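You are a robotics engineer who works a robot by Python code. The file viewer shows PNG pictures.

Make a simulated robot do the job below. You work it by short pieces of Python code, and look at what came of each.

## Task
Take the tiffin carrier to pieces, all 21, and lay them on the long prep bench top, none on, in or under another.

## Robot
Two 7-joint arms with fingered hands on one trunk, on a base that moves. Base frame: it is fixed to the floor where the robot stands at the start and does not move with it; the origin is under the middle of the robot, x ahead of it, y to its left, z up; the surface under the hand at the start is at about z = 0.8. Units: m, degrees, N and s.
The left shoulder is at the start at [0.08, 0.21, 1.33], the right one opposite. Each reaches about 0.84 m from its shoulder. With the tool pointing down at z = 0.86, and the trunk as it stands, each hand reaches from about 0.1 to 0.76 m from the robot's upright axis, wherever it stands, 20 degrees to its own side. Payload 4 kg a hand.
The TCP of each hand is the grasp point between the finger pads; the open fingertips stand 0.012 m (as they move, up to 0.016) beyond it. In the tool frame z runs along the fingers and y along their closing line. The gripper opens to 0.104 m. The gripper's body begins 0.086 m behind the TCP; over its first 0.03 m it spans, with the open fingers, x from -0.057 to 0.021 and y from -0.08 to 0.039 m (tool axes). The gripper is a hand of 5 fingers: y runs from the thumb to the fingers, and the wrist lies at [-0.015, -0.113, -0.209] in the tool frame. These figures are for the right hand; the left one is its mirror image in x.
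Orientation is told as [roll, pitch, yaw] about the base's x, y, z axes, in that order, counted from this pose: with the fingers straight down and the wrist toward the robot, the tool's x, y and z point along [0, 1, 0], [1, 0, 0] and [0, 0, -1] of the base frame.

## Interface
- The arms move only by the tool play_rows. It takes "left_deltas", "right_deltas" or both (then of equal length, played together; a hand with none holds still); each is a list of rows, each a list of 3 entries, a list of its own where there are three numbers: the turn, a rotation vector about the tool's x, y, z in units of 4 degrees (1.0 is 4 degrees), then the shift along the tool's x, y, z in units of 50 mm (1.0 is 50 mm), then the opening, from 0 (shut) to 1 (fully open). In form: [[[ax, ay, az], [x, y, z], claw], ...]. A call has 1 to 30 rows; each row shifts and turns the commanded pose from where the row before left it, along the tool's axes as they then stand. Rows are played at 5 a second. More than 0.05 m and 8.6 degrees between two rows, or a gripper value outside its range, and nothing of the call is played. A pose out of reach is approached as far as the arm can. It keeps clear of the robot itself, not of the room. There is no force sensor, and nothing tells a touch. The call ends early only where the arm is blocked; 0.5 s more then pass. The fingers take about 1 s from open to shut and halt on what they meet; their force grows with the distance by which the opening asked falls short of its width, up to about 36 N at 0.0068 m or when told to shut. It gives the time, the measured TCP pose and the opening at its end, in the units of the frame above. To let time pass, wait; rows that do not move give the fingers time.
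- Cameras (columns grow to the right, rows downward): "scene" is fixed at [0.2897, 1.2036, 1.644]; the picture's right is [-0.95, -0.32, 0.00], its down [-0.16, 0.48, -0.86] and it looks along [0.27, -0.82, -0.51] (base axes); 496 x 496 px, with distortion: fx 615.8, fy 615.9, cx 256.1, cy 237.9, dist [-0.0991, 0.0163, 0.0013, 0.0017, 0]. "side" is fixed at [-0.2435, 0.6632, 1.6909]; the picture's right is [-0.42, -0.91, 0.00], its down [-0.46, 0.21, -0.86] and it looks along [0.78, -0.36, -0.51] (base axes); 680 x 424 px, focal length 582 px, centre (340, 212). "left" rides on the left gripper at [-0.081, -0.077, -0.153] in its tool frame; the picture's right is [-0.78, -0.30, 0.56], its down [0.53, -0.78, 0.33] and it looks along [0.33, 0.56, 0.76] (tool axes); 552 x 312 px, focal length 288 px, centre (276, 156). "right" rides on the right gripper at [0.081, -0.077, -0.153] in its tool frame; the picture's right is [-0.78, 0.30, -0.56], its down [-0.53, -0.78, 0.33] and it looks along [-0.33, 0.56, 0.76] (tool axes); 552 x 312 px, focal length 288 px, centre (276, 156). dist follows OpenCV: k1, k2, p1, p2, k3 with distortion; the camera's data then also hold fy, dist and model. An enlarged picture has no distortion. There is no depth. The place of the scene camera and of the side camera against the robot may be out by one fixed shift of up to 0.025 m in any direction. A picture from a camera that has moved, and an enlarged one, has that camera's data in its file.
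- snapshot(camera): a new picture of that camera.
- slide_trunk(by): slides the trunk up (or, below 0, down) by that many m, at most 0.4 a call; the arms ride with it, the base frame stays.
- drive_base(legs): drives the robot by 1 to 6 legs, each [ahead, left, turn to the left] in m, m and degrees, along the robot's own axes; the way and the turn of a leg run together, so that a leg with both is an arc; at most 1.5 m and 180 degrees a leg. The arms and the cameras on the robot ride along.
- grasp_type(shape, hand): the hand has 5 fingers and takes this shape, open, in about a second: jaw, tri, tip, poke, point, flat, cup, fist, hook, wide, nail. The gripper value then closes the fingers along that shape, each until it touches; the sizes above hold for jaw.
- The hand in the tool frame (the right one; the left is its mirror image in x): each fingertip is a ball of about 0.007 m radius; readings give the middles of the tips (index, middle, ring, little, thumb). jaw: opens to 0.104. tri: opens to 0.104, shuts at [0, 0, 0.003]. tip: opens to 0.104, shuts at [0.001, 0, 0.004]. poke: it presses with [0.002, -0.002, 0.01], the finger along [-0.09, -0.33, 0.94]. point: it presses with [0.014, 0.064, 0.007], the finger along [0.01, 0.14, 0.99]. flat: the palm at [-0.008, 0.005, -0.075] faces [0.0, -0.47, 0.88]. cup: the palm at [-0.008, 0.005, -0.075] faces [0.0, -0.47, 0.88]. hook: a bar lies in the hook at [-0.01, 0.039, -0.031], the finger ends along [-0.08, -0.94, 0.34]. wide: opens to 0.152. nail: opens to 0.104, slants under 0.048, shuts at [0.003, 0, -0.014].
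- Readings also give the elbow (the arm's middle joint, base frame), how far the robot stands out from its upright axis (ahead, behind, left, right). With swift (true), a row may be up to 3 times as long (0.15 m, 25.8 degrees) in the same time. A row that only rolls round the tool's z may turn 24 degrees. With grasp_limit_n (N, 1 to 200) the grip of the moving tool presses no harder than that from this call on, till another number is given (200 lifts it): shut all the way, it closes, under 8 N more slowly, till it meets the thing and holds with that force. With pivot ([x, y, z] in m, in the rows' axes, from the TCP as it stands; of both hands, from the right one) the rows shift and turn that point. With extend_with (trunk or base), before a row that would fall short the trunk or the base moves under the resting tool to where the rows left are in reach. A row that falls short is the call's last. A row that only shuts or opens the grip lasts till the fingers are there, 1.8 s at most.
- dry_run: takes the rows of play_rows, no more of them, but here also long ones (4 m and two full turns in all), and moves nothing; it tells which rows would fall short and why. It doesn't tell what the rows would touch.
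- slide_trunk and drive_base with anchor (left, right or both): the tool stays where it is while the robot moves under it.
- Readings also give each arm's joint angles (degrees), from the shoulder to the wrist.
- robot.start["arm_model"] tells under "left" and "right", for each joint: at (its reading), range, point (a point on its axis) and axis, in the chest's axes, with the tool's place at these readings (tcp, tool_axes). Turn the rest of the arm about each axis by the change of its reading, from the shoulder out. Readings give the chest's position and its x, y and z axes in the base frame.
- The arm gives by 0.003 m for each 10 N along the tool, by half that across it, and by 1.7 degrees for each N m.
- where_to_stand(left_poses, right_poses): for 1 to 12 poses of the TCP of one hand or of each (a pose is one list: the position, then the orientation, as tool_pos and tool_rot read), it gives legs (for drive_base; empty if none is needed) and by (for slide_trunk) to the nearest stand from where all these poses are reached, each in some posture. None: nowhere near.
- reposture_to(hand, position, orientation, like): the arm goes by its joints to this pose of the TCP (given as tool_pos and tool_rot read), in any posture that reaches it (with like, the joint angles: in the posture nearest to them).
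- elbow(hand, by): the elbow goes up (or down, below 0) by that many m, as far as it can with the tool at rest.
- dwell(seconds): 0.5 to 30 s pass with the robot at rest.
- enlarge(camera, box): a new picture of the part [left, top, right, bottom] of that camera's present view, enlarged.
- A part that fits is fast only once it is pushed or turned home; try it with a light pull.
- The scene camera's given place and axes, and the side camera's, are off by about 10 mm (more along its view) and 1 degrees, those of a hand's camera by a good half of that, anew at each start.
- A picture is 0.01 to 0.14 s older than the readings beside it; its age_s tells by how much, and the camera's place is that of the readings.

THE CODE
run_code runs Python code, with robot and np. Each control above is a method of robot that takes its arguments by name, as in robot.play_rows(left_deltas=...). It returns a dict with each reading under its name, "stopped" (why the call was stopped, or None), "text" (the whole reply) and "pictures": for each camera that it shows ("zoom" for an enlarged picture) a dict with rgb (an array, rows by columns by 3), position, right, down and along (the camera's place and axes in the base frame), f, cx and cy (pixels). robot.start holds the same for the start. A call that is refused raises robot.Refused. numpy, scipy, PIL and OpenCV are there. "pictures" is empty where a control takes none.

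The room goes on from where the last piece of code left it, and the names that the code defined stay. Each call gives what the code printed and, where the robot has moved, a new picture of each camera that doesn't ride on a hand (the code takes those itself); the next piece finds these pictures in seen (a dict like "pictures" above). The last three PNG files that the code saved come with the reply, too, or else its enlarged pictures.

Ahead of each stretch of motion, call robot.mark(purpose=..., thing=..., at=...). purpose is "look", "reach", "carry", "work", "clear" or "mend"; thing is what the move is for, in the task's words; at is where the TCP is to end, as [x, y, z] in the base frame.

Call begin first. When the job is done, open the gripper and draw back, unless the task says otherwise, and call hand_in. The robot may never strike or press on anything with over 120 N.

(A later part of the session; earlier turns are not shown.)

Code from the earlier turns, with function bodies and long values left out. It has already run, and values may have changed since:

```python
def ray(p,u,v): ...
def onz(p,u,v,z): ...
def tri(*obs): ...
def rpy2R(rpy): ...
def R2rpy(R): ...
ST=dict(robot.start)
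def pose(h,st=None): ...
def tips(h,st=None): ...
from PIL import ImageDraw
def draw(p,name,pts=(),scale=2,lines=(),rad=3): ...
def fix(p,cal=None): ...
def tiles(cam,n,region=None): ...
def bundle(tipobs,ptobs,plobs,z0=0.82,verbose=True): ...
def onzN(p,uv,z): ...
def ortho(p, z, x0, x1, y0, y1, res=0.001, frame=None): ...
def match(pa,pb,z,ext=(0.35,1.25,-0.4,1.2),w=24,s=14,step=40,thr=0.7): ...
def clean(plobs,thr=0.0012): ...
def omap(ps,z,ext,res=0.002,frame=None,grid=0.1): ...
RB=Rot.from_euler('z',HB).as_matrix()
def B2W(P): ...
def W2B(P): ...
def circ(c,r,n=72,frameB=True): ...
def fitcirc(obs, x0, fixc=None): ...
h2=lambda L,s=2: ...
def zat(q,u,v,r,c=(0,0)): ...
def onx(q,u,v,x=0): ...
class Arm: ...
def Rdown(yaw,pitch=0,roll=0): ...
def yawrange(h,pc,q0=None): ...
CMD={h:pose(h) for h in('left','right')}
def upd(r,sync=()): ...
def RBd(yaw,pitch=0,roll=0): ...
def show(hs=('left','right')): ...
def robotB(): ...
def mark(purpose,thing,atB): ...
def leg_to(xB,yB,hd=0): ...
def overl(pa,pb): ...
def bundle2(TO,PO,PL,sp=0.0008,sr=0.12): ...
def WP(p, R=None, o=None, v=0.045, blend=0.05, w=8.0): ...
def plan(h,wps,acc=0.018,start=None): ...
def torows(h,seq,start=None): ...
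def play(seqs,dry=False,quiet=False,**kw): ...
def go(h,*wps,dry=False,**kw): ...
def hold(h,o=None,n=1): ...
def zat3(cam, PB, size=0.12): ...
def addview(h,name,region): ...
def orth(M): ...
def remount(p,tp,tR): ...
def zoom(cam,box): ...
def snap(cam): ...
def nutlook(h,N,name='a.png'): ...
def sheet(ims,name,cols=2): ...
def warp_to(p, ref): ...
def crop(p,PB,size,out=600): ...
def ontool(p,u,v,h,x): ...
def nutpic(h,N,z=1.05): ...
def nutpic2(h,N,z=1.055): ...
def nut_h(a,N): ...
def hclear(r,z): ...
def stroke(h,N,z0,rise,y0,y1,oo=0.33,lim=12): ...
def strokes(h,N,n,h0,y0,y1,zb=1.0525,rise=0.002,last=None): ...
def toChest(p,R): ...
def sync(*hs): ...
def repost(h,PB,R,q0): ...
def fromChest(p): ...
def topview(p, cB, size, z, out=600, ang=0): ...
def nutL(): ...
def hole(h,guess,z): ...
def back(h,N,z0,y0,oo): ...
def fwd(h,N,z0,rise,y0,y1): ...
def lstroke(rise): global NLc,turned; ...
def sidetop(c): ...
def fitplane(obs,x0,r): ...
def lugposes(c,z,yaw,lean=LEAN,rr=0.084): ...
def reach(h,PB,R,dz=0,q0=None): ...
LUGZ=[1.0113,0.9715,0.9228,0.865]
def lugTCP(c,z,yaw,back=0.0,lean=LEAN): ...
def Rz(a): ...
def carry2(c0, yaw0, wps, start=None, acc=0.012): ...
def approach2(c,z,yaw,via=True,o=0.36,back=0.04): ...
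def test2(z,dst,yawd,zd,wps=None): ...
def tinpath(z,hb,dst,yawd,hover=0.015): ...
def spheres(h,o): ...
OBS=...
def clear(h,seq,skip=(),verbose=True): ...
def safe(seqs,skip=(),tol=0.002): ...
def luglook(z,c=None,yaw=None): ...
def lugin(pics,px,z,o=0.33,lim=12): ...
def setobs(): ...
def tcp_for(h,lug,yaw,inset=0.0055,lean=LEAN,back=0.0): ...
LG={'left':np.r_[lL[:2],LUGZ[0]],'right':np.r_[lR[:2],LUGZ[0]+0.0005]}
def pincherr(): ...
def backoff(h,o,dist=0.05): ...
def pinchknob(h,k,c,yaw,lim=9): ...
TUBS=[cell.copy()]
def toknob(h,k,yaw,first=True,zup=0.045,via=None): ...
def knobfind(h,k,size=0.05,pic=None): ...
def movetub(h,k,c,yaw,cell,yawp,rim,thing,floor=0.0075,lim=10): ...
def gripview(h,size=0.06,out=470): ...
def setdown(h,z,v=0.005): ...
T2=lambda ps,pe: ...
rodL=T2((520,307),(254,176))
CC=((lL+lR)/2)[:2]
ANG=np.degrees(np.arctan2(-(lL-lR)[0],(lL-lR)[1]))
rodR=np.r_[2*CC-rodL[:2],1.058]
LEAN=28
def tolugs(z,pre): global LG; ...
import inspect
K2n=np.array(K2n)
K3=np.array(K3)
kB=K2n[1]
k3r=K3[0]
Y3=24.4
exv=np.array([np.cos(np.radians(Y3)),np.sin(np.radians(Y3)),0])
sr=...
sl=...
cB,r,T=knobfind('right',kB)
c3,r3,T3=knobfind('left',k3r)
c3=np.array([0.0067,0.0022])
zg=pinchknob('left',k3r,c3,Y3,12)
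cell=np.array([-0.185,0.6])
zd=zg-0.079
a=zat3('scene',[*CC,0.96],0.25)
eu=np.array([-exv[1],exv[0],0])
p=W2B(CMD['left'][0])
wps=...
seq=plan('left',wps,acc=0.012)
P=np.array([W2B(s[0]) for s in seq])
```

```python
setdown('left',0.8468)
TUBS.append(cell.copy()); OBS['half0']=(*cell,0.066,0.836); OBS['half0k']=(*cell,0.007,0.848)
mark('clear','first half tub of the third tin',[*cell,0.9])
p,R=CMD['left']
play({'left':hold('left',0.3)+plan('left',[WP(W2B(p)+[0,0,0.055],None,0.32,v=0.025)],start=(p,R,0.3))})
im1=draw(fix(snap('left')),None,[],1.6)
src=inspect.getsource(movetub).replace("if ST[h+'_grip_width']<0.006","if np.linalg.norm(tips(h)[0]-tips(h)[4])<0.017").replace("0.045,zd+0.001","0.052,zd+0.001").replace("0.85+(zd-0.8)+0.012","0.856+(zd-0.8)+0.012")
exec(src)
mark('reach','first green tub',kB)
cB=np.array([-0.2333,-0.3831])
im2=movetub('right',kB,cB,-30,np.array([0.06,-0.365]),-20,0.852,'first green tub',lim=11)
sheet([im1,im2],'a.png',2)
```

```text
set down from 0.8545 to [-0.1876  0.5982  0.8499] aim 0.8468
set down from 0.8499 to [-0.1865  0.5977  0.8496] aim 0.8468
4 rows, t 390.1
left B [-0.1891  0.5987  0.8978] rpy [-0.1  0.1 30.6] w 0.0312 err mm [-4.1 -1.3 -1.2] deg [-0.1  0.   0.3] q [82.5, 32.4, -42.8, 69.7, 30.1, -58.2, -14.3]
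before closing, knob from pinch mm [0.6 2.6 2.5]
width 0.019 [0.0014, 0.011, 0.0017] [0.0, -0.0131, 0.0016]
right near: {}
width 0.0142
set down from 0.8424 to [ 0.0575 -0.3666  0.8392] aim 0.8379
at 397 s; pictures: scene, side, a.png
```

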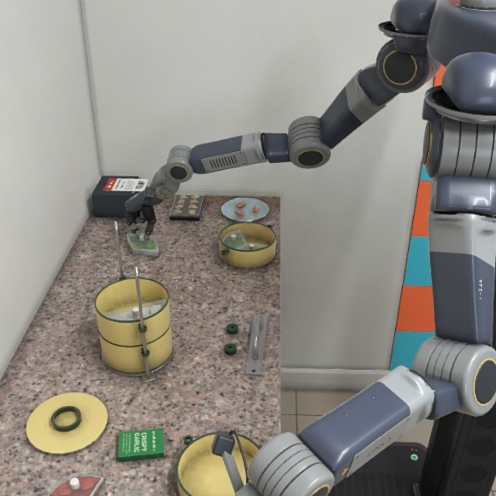

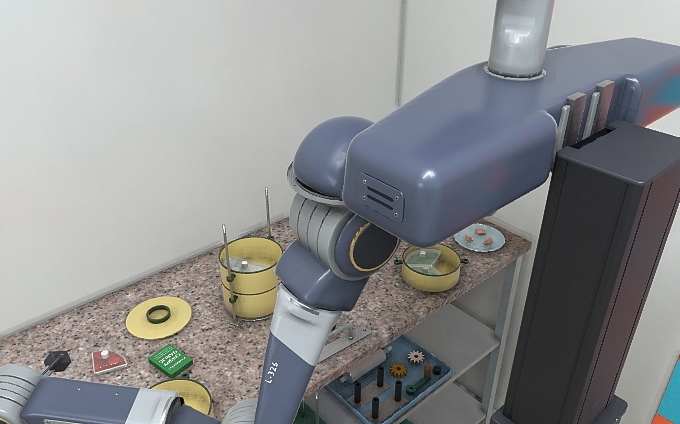

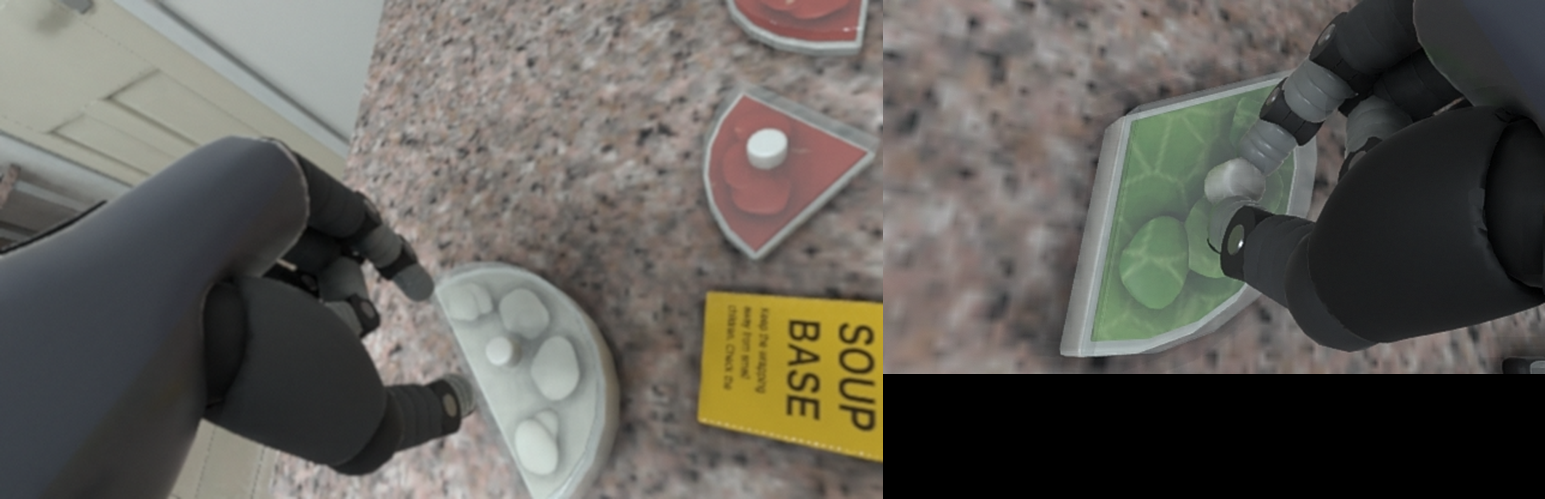

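```python
kA=K2n[0].copy(); kC=K2n[2].copy()
mark('reach','second green tub',kA)
cA,r,T=toknob('right',kA,45)
sheet([T,draw(fix(snap('right')),None,[],1.6)],'a.png',2)
```

```text
right near: {'tin2': (0.009, 8, 0)}
right near: {'tin2': (0.009, 11, 0)}
right B [-0.1729 -0.3644  0.8719] rpy [-0.1 -0.3 45.1] w 0.0269 err mm [-0.7 -2.2 -0.1] deg [ 0.1 -0.3  0. ] q [79.7, 25.5, -56.3, 76.7, 56.6, -79.5, -73.7]
knob [-0.1705 -0.3628] 0.0067 [ 1.6 -0.6]
at 400 s; pictures: scene, side, a.png
```

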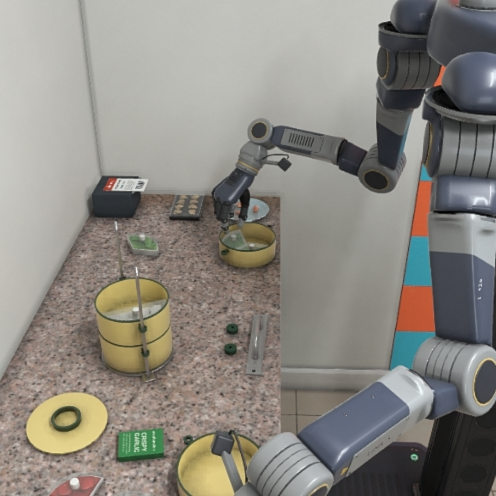

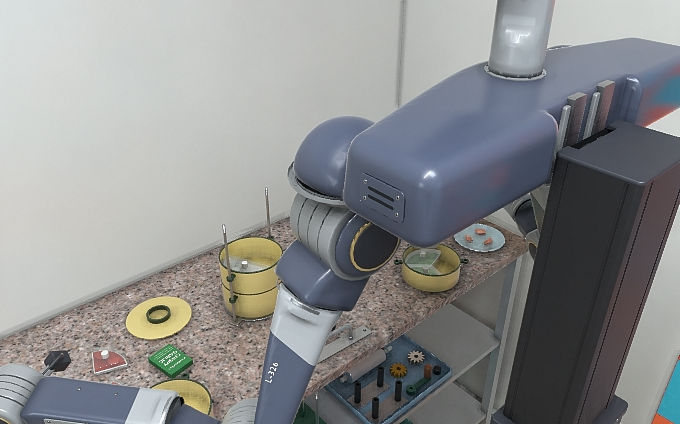

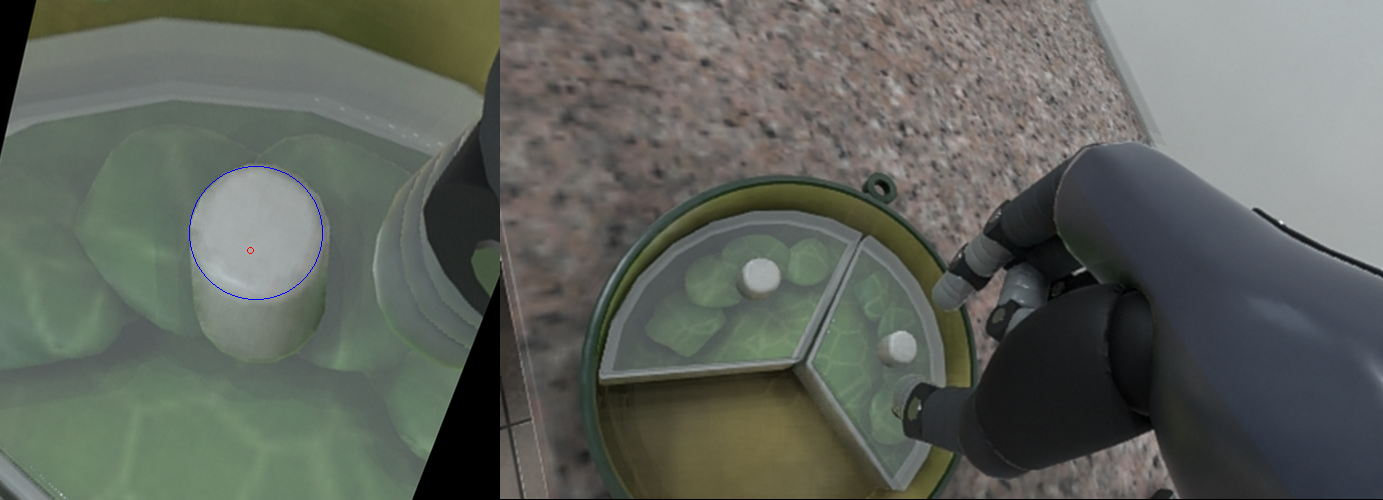

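```python
kA[2]=kC[2]=0.845
cC,_,_=knobfind('right',kC); print(cC); kC[:2]=cC
im1=movetub('right',kA,np.array([-0.1712,-0.3627]),45,np.array([-0.06,-0.45]),-15,0.852,'second green tub',floor=0.007,lim=11)
mark('reach','third green tub',kC)
cC,r,T=toknob('right',kC,15)
sheet([im1,T,draw(fix(snap('right')),None,[],1.2)],'a.png',3)
```

```text
[-0.2189 -0.32  ]
before closing, knob from pinch mm [-2.8 -0.2  1.1]
width 0.0066 [0.0001, 0.0142, 0.0049] [0.0015, -0.0142, 0.0043]
right near: {}
width 0.0065
set down from 0.8436 to [-0.0611 -0.4469  0.8412] aim 0.8407
right near: {'tin2': (0.01, 5, 0)}
right near: {'tin2': (0.01, 8, 0)}
right B [-0.2191 -0.3187  0.8734] rpy [-0.3  0.2 15. ] w 0.0261 err mm [-0.2  1.3  0.4] deg [-0.3  0.1  0.1] q [87.9, -8.1, -45.1, 101.2, 26.0, -76.2, -61.2]
knob [-0.2191 -0.3205] 0.0067 [-0.1 -0.5]
at 409 s; pictures: scene, side, a.png
```

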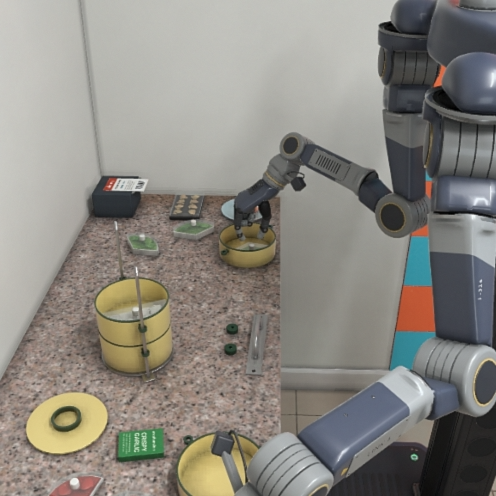

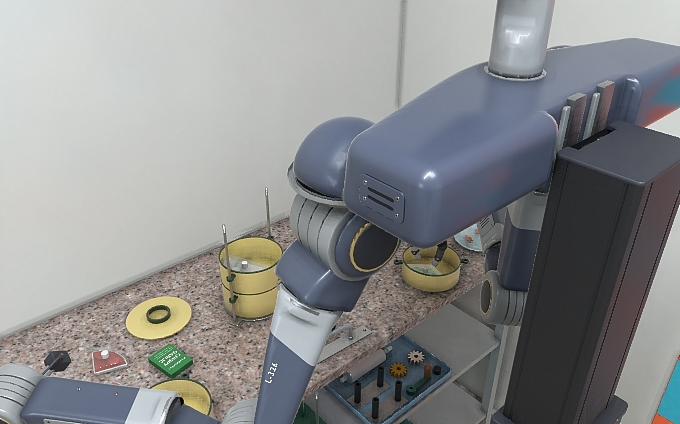

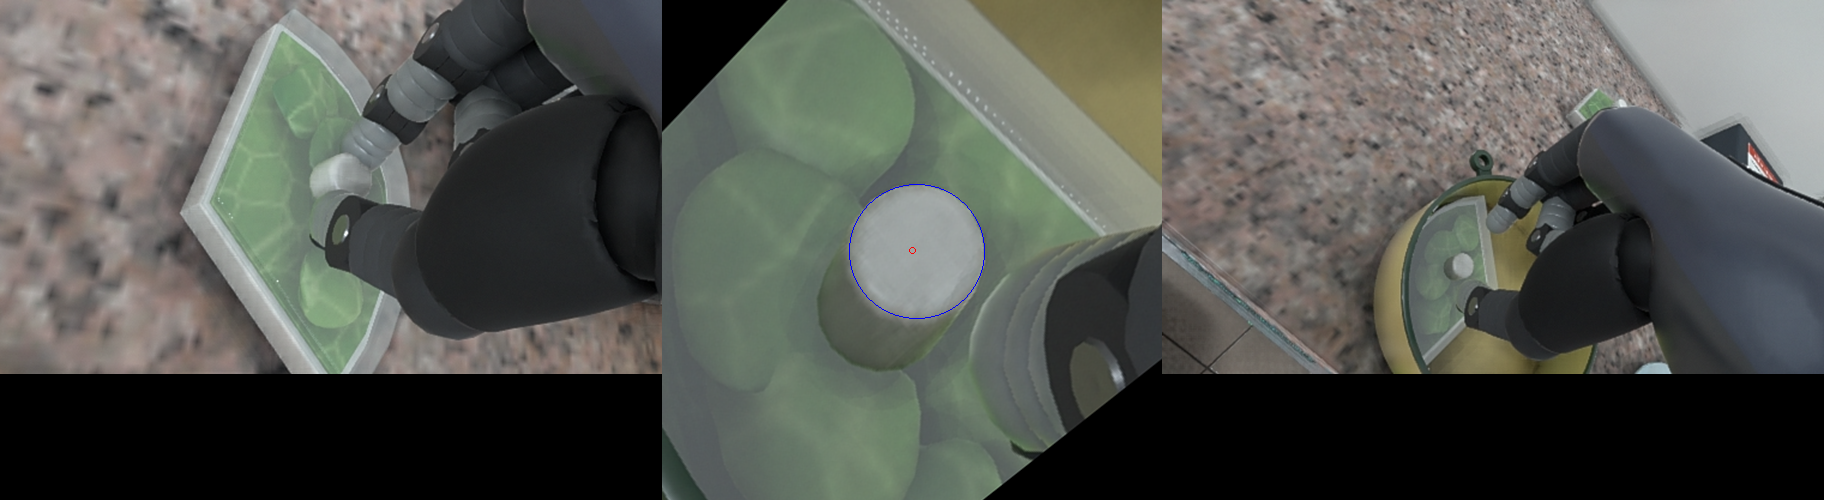

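```python
im1=movetub('right',kC,cC,15,np.array([-0.062,-0.345]),-4,0.852,'third green tub',floor=0.007,lim=11)
a=zat3('scene',[*CC,0.93],0.25); b=zat3('side',[*CC,0.93],0.25)
k3l=K3[1].copy()
sheet([im1,draw(fix(a),None,[B2W(k3l)],1.2),draw(fix(b),None,[B2W(k3l)],0.9)],'a.png',3)
```

```text
before closing, knob from pinch mm [1.  1.  2.2]
width 0.0056 [0.0006, 0.009, 0.0046] [0.0002, -0.0151, 0.0028]
right near: {}
width 0.0042
set down from 0.8441 to [-0.0623 -0.3453  0.8408] aim 0.8402
at 416 s; pictures: scene, side, a.png
```

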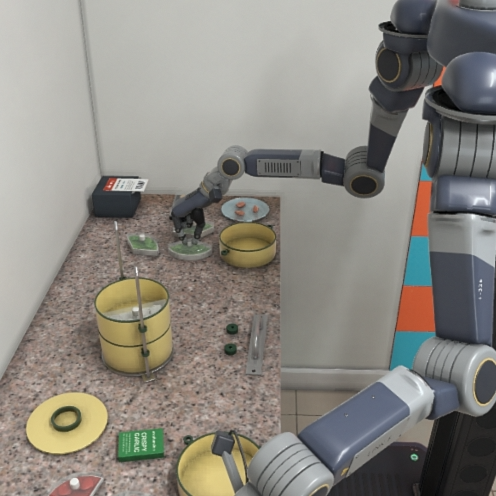

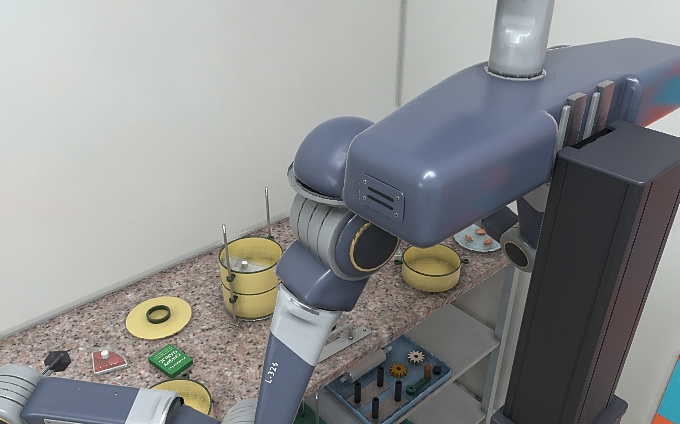

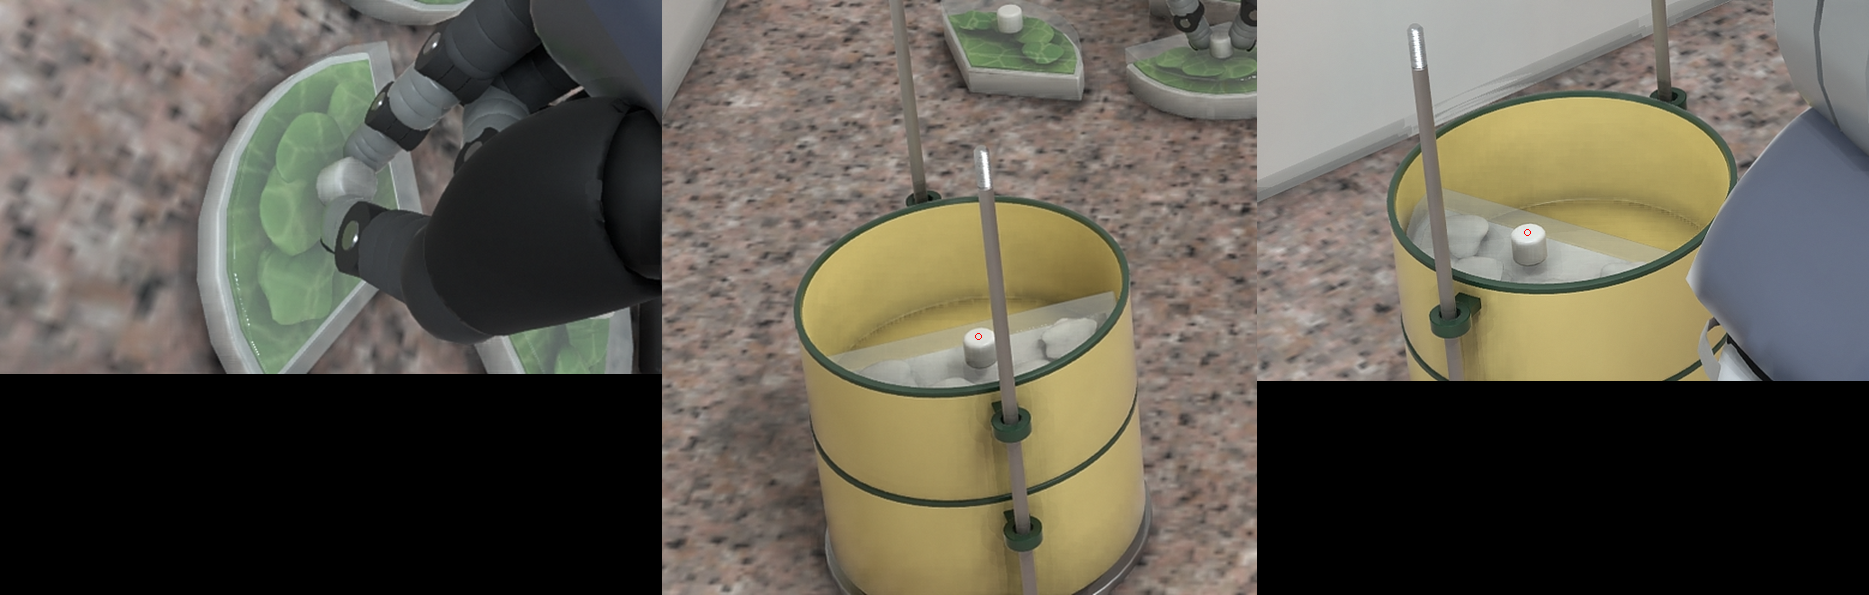

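```python
p,R=CMD['right']; pB=W2B(p)
seq=hold('right',0.27)+plan('right',[WP(pB+[0,0,0.07],None,0.28,v=0.03,blend=0.04),WP(k3l-0.15*exv+[0,0,0.07],Y3,0.28,blend=0.06),WP(k3l+[0,0,0.06],Y3,0.28,v=0.03,blend=0.02),WP(k3l+[0,0,0.028],Y3,0.27,v=0.02)],start=(p,R,0.27))
assert safe({'right':seq},skip=('tub7','table'))
mark('reach','second half tub of the third tin',k3l)
play({'right':seq})
d=zat3('right',k3l,0.09); T=topview(d,k3l[:2],0.05,k3l[2],500); dr=ImageDraw.Draw(T); dr.ellipse([182,182,318,318],outline=(255,0,0))
sheet([T,draw(fix(snap('right')),None,[],1.6)],'a.png',2)
```

```text
right near: {'stack': (0.0113, 17, 0)}
18 rows, t 421.1
right B [-0.0158  0.0529  0.9557] rpy [ 0.2  0.  24. ] w 0.0281 err mm [0.5 1.4 0.4] deg [ 0.2  0.1 -0.3] q [1.8, 47.9, -55.2, 65.3, 22.5, -61.8, 26.0]
at 421 s; pictures: scene, side, a.png
```

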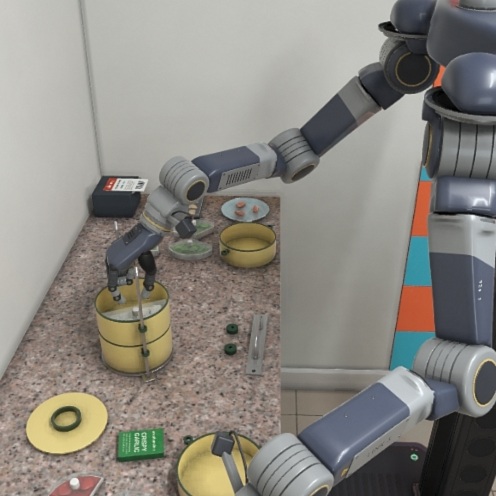

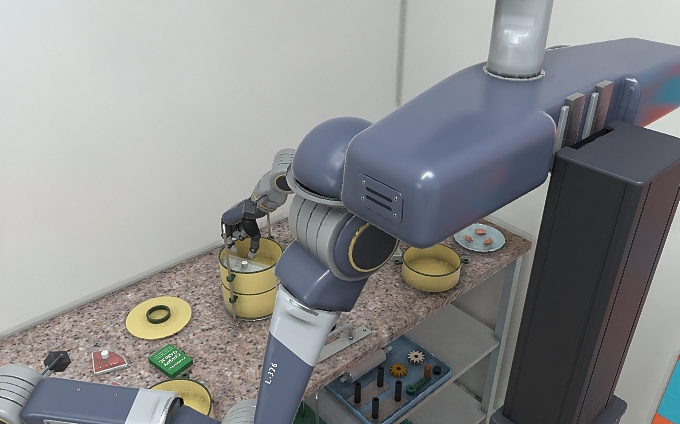

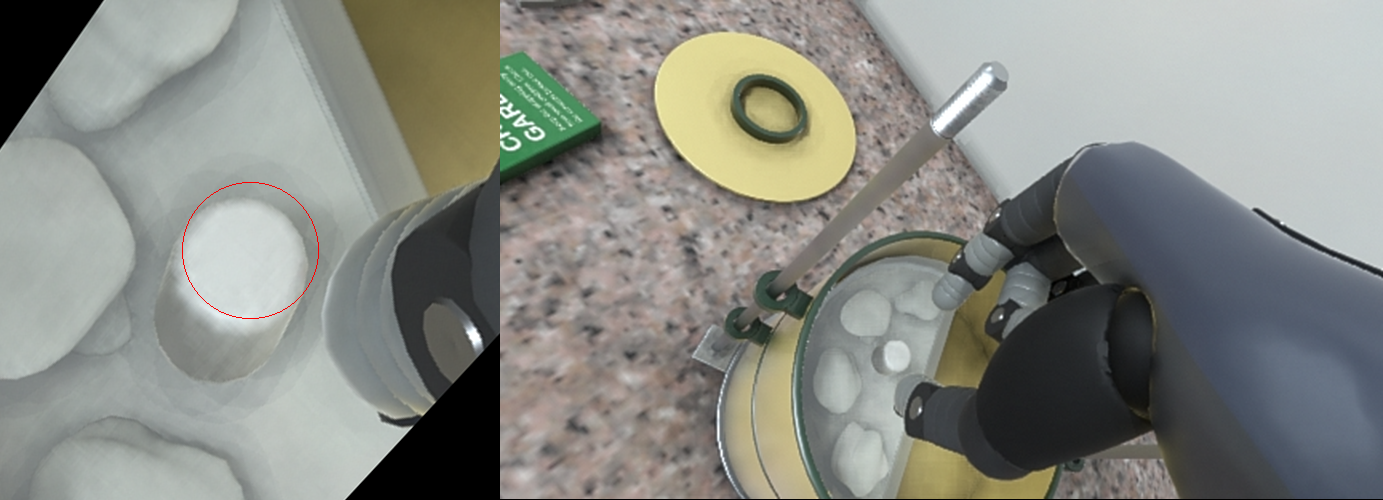

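```python
zg=pinchknob('right',k3l,np.array([-0.0176,0.0523]),Y3,12); dd=np.linalg.norm(tips('right')[0]-tips('right')[4]); print(zg,dd); assert dd>0.018
cell=np.array([0.068,-0.272]); zd=zg-0.0782
mark('carry','second half tub of the third tin',[*cell,zd])
p=W2B(CMD['right'][0])
wps=[WP(p+[0,0,0.07],None,v=0.016,blend=0.008),WP(p+[0,0,0.07]-0.19*exv,None,v=0.028,blend=0.07),WP([*cell,0.91],0,v=0.034,blend=0.04),WP([*cell,zd+0.005],0,v=0.018)]
seq=hold('right')+plan('right',wps,acc=0.012)
def tubpts(s,k0,R0,pts): return W2B(s[0]+(s[1]@R0.T@(B2W(pts)-B2W(k0)).T).T)
th=np.radians(np.linspace(0,180,19)); half=np.r_[CC,0.879]+0.064*(np.outer(np.cos(th),exv)+np.outer(np.sin(th),eu))
Q=[tubpts(s,p,CMD['right'][1],half) for s in seq]
print('rod gaps',min(np.linalg.norm(q[:,:2]-rodL[:2],axis=1).min() for q in Q),min(np.linalg.norm(q[:,:2]-rodR[:2],axis=1).min() for q in Q))
print([(round(float(q[0,2]),3),round(float(np.linalg.norm(q[:,:2]-CC,axis=1).min()),3),round(float(np.linalg.norm(q[:,:2]-CC,axis=1).max()),3)) for q in Q[:20]])
assert safe({'right':seq},skip=('stack',))
play({'right':seq}); dd=np.linalg.norm(tips('right')[0]-tips('right')[4]); print(dd); assert dd>0.018
setdown('right',zd)
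TUBS.append(cell.copy()); OBS['half1']=(*cell,0.066,0.837); OBS['half1k']=(*cell,0.007,0.85)
a=zat3('scene',[*cell,0.82],0.3)
sheet([draw(fix(snap('right')),None,[],1.6),draw(fix(a),None,[],1.2)],'a.png',2)
```

```text
before closing, knob from pinch mm [1.9 0.8 0.2]
width 0.009 [0.0011, 0.0113, 0.0046] [0.0004, -0.0125, 0.0032]
0.9285 0.023851415052361158
rod gaps 0.020646156476260724 0.084858541712538
[(0.879, 0.064, 0.064), (0.894, 0.064, 0.064), (0.909, 0.064, 0.064), (0.925, 0.064, 0.064), (0.94, 0.064, 0.064), (0.949, 0.049, 0.079), (0.949, 0.022, 0.106), (0.949, 0.006, 0.134), (0.949, 0.033, 0.161), (0.949, 0.06, 0.188), (0.948, 0.088, 0.216), (0.942, 0.109, 0.237), (0.934, 0.114, 0.239), (0.927, 0.117, 0.236), (0.919, 0.124, 0.236), (0.911, 0.135, 0.24), (0.903, 0.151, 0.247), (0.895, 0.17, 0.258), (0.887, 0.192, 0.271), (0.88, 0.215, 0.286)]
right near: {}
25 rows, t 429.2
right B [ 0.0691 -0.2743  0.8559] rpy [-0.   0.3  0.4] w 0.0077 err mm [ 1.1 -2.3  0.6] deg [-0.   0.3  0.3] q [26.2, 47.2, -48.8, 39.2, 32.0, -40.4, 4.1]
0.024603251817595123
set down from 0.8559 to [ 0.071  -0.2729  0.8491] aim 0.8503
at 431 s; pictures: scene, side, a.png
```

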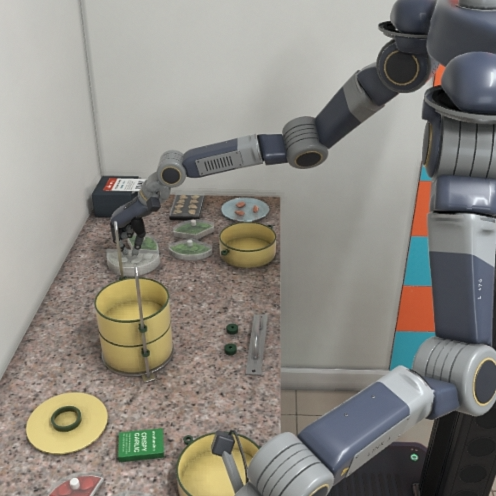

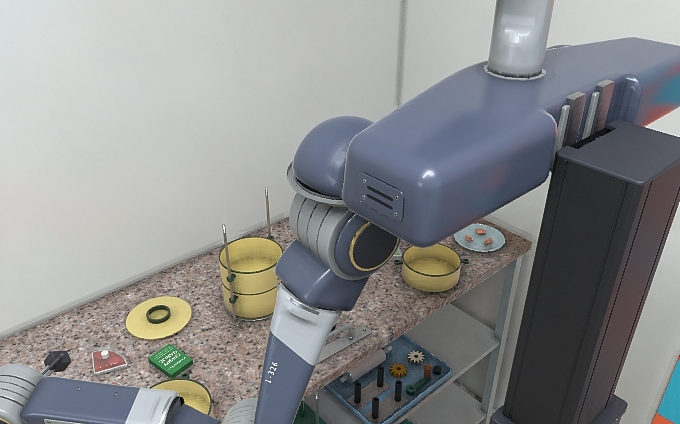

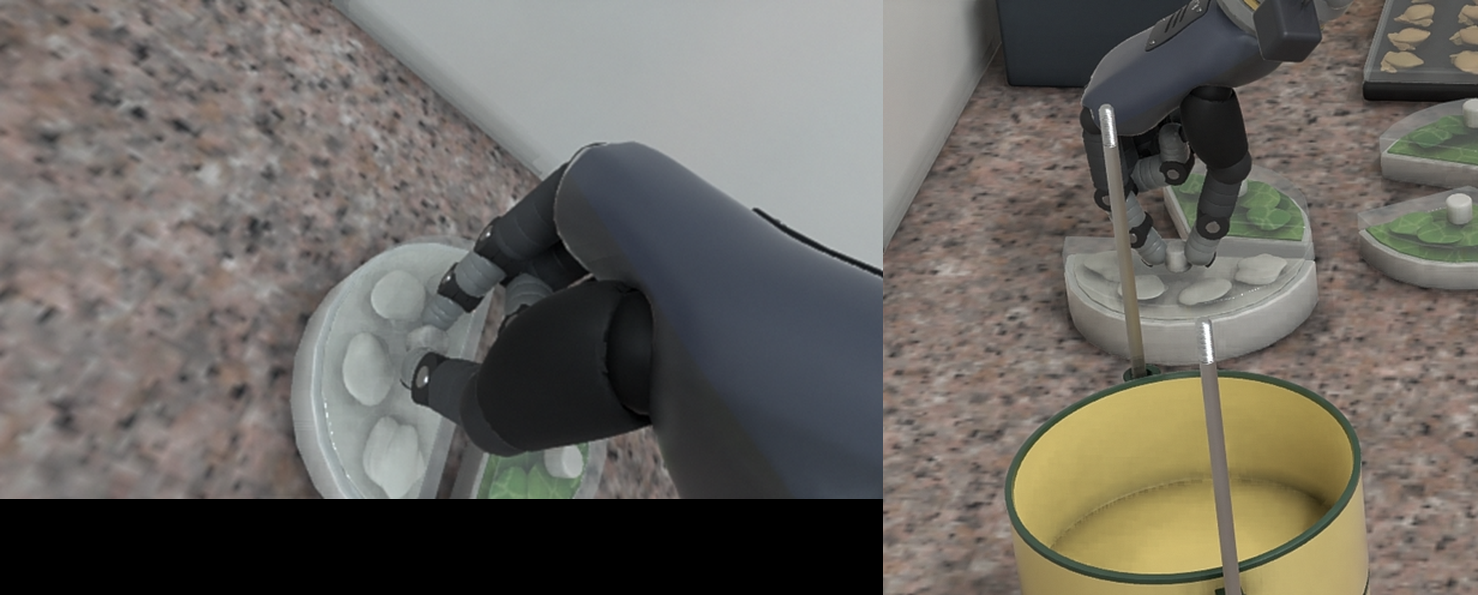

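```python
z=LUGZ[2]
p,R=CMD['right']; pB=W2B(p); sync('left'); pL=W2B(CMD['left'][0])
pre={'right':(hold('right',0.27),[WP(pB+[0,0.01,0.08],None,0.3,v=0.03,blend=0.05)]),'left':([],[WP(pL+[0.02,-0.1,0.07],None,0.32,blend=0.08)])}
seqs=tolugs(z,pre)
ok=safe(seqs,skip=('half1k','half1','table')); print(ok,[len(s) for s in seqs.values()])
# the later carry
dst=np.array([-0.195,0.175]); yawd=35; hb=0.052
st={h:(B2W(tcp_for(h,LG[h],ANG,0.0085,LEAN)[0]),tcp_for(h,LG[h],ANG,0.0085,LEAN)[1],0.0) for h in LG}
def tinpath2(hb,dst,yawd,hover):
    zt=1.069+hb; zd=0.8+hb
    return [WP([*CC,zt],ANG,v=0.016,blend=0.004,w=4),WP([*dst,zt],yawd,v=0.024,blend=0.06,w=4),WP([*dst,zd+hover],yawd,v=0.022)]
full=carry2([*CC,z],ANG,tinpath2(hb,dst,yawd,0.0),start=st,acc=0.008)
for h in full: clear(h,full[h],skip=('stack',))
for h in full: clear(h,full[h][14:],skip=('stack',))
print(robot.where_to_stand(**{h+'_poses':[[*map(float,s[0]),*map(float,R2rpy(s[1]))] for s in full[h][::4]] for h in full})['text'])
```

```text
left near: {}
right near: {}
True [15, 12]
left near: {'rodL': (0.0042, 8, 6)}
right near: {'rodR': (0.0043, 8, 6)}
left near: {}
right near: {}
legs: [[0.0, 0.0, 15.0]]
by: 0.0
at 431 s; pictures: scene, side
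```

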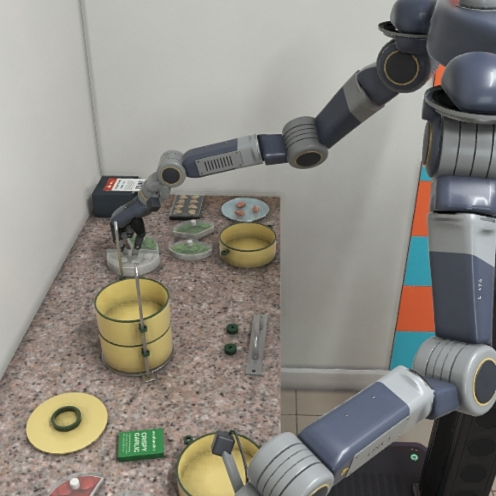

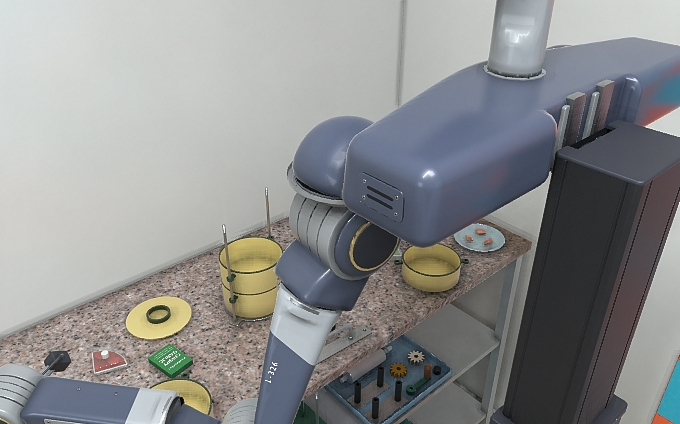

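```python
def drychain(parts,n=30):
    S={h:[] for h in('left','right')}
    for P_ in parts:
        N=max(len(s) for s in P_.values())
        for h in S: S[h]+=list(P_[h])+[P_[h][-1]]*(N-len(P_[h]))
    N=len(S['left']); idx=np.unique(np.round(np.linspace(0,N-1,min(n,N))).astype(int))
    r=robot.dry_run(**{h+'_deltas':torows(h,[S[h][i] for i in idx]) for h in S}); print(r['text'][:600]); return r
r=drychain([seqs,full])
def wristd(h,s,dz=0):
    w=s[0]+s[1]@np.array([-0.015 if h=='right' else 0.015,-0.113,-0.209]); sh=B2W([-0.525,0.21 if h=='left' else -0.21,1.33+dz]); return np.linalg.norm(w-sh)
for h in full: print(h,np.round([wristd(h,s) for s in full[h][::3]],3))
print('now right',wristd('right',CMD['right']),ST['right_joints'] if 'right_joints' in ST else '', [k for k in ST if 'chest' in k or 'trunk' in k])
print(ST.get('chest_pos'),ST.get('chest_position'))
```

```text
every row is in reach
left fingertips at the last pose, as now bent (base frame): [[0.534, 0.547, 0.85], [0.493, 0.546, 0.891], [0.477, 0.554, 0.89], [0.466, 0.562, 0.891], [0.505, 0.51, 0.851]]
right fingertips at the last pose, as now bent (base frame): [[0.645, 0.441, 0.852], [0.666, 0.407, 0.902], [0.68, 0.395, 0.901], [0.689, 0.386, 0.899], [0.631, 0.422, 0.852]]
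left [0.404 0.381 0.363 0.351 0.337 0.272 0.21  0.16  0.171 0.214 0.267 0.321]
right [0.541 0.524 0.511 0.502 0.493 0.453 0.419 0.392 0.396 0.416 0.446 0.48 ]
now right 0.5567159868370946  ['trunk travel left (down, up)', 'chest position', 'chest axes']
None None
at 431 s; pictures: scene, side
```

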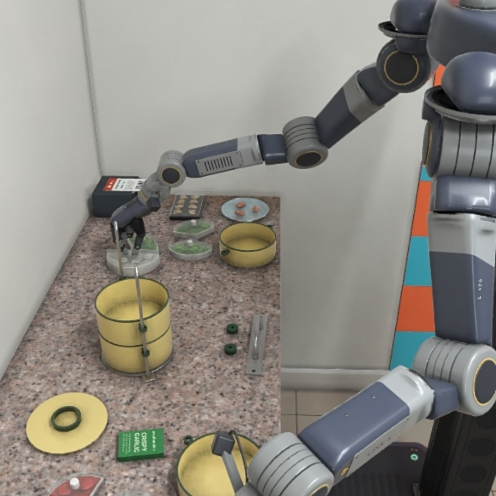

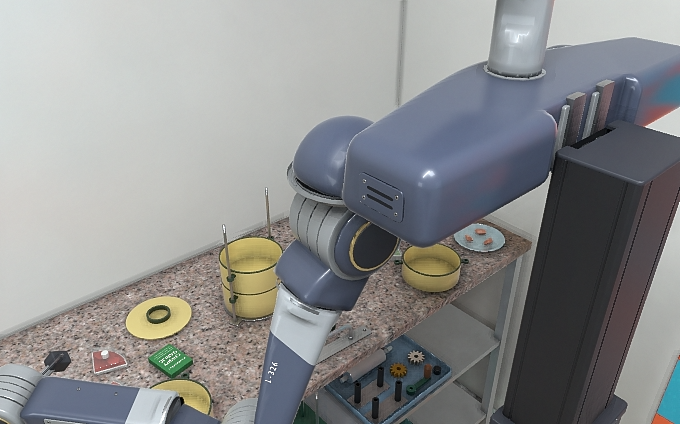

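```python
exa=np.array([np.cos(np.radians(ANG)),np.sin(np.radians(ANG))])
def tinpath3(hb,dst,yawd,hover,out=0.125,zmid=0.06):
    zt=1.083; zd=0.8+hb
    return [WP([*CC,zt],ANG,v=0.016,blend=0.004,w=4),WP([*(CC-out*exa),zt],ANG,v=0.02,blend=0.055,w=4),WP([*dst,zd+zmid],yawd,v=0.022,blend=0.03,w=4),WP([*dst,zd+hover],yawd,v=0.015)]
full=carry2([*CC,z],ANG,tinpath3(hb,dst,yawd,0.0,zmid=0.075),start=st,acc=0.008)
def tingaps(full,c0,z0,st,hb,skip=()):
    w={}
    for s in full['left']:
        D=s[1]@st['left'][1].T; c=W2B(s[0]+D@(B2W([*c0,z0])-st['left'][0]))
        if np.linalg.norm(c[:2]-c0)<0.003: continue
        for n,(x,y,r,zt) in OBS.items():
            if n in skip: continue
            dr=np.hypot(c[0]-x,c[1]-y)-r-0.0695; dz=c[2]-hb-zt; g=np.hypot(dr,dz) if dr>0 and dz>0 else max(dr,dz)
            w[n]=min(w.get(n,9),round(float(g),3))
    print('tin gaps',{n:g for n,g in w.items() if g<0.03})
tingaps(full,CC,z,st,hb)
for h in full: clear(h,full[h][11:],skip=('stack',)); print(h,len(full[h]),np.round([wristd(h,s) for s in full[h][::3]],3))
r=drychain([seqs,full])
mark('reach','third tin',LG['left'])
play(seqs)
pics,ims=luglook(z); sheet(ims,'a.png',2)
```

```text
tin gaps {'rodL': 0.013, 'rodR': 0.013, 'stack': 0.029, 'tin1': 0.021}
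left near: {}
left 33 [0.404 0.382 0.364 0.351 0.309 0.263 0.236 0.23  0.24  0.267 0.306]
right near: {}
right 33 [0.541 0.525 0.512 0.503 0.454 0.403 0.39  0.399 0.417 0.444 0.47 ]
every row is in reach
left fingertips at the last pose, as now bent (base frame): [[0.535, 0.547, 0.85], [0.493, 0.545, 0.89], [0.477, 0.554, 0.89], [0.466, 0.561, 0.891], [0.505, 0.51, 0.85]]
right fingertips at the last pose, as now bent (base frame): [[0.645, 0.441, 0.851], [0.666, 0.407, 0.902], [0.68, 0.395, 0.901], [0.689, 0.386, 0.899], [0.631, 0.423, 0.852]]
15 rows, t 434.5
left B [-0.0453  0.1142  0.9499] rpy [-27.8  -0.4  24.7] w 0.0347 err mm [-0.  -0.1 -1.6] deg [ 0.3 -0.3 -0.1] q [38.6, 19.3, -57.7, 92.7, 4.6, -58.8, 57.6]
right B [ 0.0363 -0.0643  0.9504] rpy [28.   0.1 24.8] w 0.0327 err mm [ 0.5 -3.2 -1.1] deg [-0.   0.1 -0. ] q [14.9, 49.7, -38.6, 44.9, 64.7, -58.4, -15.3]
at 435 s; pictures: scene, side, a.png
```

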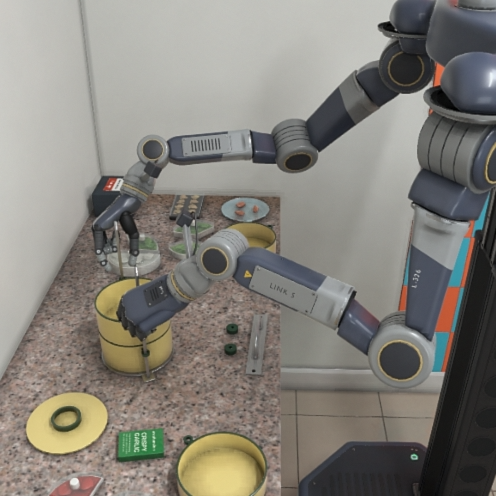

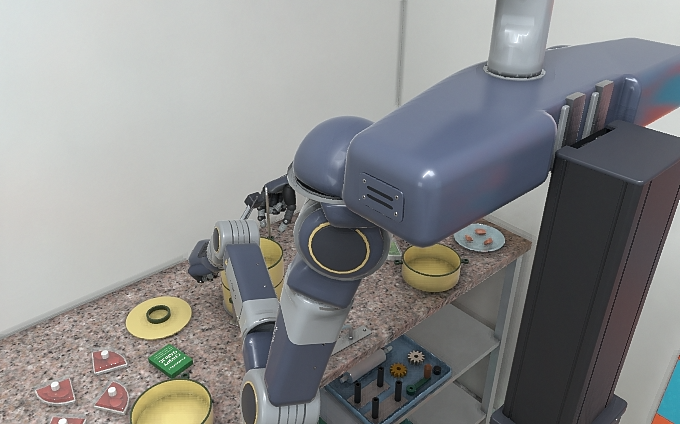

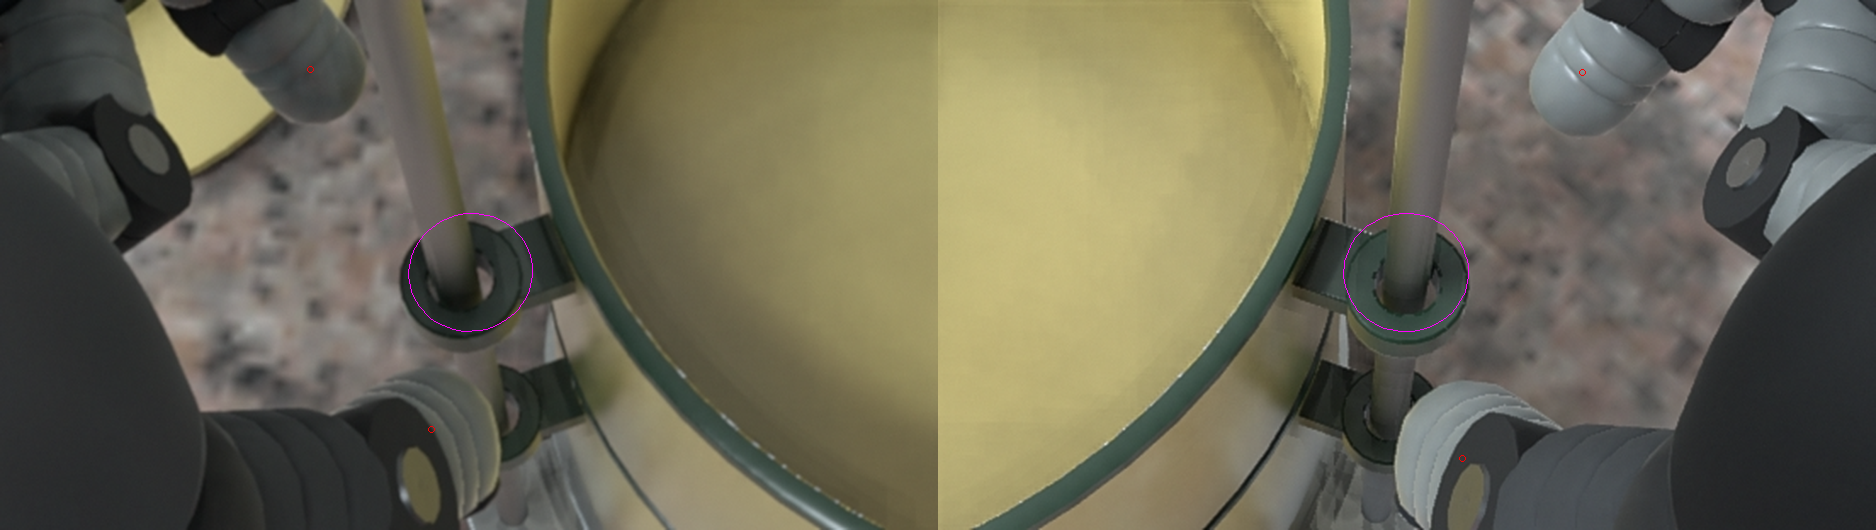

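```python
for h,uv in(('left',(461,279)),('right',(1407-938,283))):
    X=W2B(onz(fix(pics[h]),uv[0]/1.7,uv[1]/1.7,z+0.003)); print(h,X,LG[h]); LG[h][:2]=X[:2]
print(np.linalg.norm(LG['left']-LG['right']))
sync('left','right'); seqs={}
for h in LG:
    p,R=tcp_for(h,LG[h],ANG,0.0075,LEAN); seqs[h]=plan(h,[WP(p,R,0.25,v=0.012)])
play(seqs); pincherr()
```

```text
left [-0.0411  0.1039  0.9258] [-0.04    0.103   0.9228]
right [ 0.0294 -0.0509  0.9258] [ 0.0306 -0.05    0.9228]
0.17011766854606536
3 rows, t 435.5
left B [-0.0366  0.0994  0.9264] rpy [-28.2   0.1  24.8] w 0.0241 err mm [2.4 0.2 1.4] deg [-0.2  0.   0.1] q [35.0, 19.9, -57.5, 87.3, 2.9, -54.6, 61.2]
right B [ 0.0276 -0.0465  0.9257] rpy [27.8  0.2 24.9] w 0.025 err mm [ 0.4 -0.3  0.7] deg [-0.3  0.1  0.1] q [13.1, 47.0, -38.7, 44.5, 63.9, -55.1, -15.5]
left across 2.2 outward -7.2 up 0.7 w 0.0241
right across 0.0 outward -6.3 up 0.0 w 0.025
at 436 s; pictures: scene, side
```

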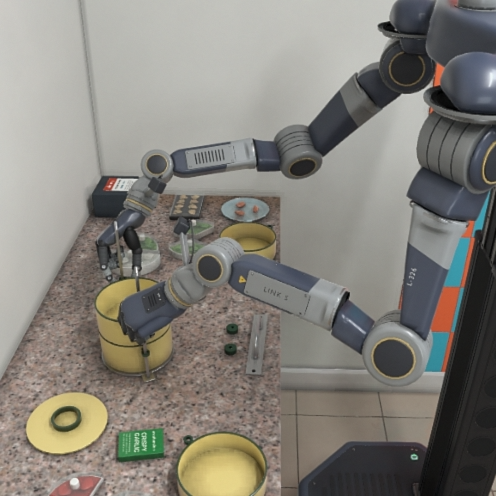

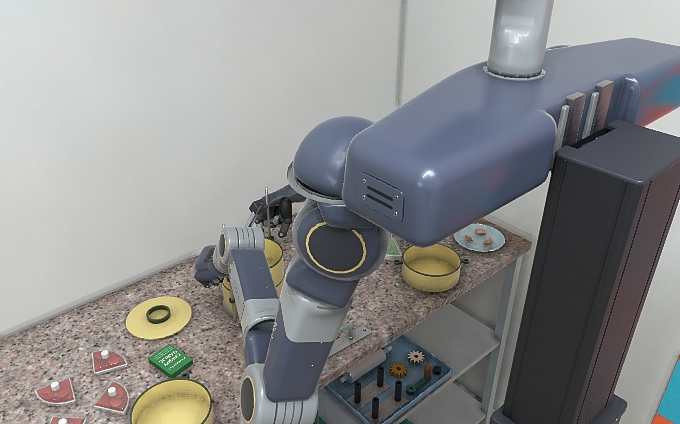

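```python
def closelugs(lim=13,inset=0.009,up=-0.002):
    ey=np.array([-np.sin(np.radians(ANG)),np.cos(np.radians(ANG)),0]); seqs={}
    for h,s in(('left',1),('right',-1)):
        m=W2B(tips(h)[[0,4]]).mean(0); e=LG[h]-s*inset*ey+[0,0,up]-m
        p,R=CMD[h]; p2=p+RB@e*0.85; seqs[h]=[(p2,R,0.21),(p2,R,0.0)]
    play(seqs,grasp_limit_n=lim); pincherr()
    for h in LG: print(h,'tip gap',np.linalg.norm(tips(h)[0]-tips(h)[4]))
closelugs()
pics,ims=luglook(z); sheet(ims,'a.png',2)
```

```text
2 rows, t 436.6
left B [-0.0385  0.0967  0.9247] rpy [-28.2   0.1  24.8] w 0.0057 err mm [ 1.5 -0.3  2. ] deg [-0.2  0.   0.1] q [34.8, 19.5, -57.5, 87.3, 2.4, -54.4, 61.6]
right B [ 0.0265 -0.0448  0.9251] rpy [27.8  0.2 24.9] w 0.0045 err mm [ 0.2 -0.7  1.8] deg [-0.3  0.1  0.1] q [12.8, 46.9, -38.7, 44.3, 63.8, -54.7, -15.6]
left across -0.6 outward -9.7 up -1.4 w 0.0057
right across -0.0 outward -8.7 up -0.7 w 0.0045
left tip gap 0.023848689691469464
right tip gap 0.023435016535091294
at 437 s; pictures: scene, side, a.png
```

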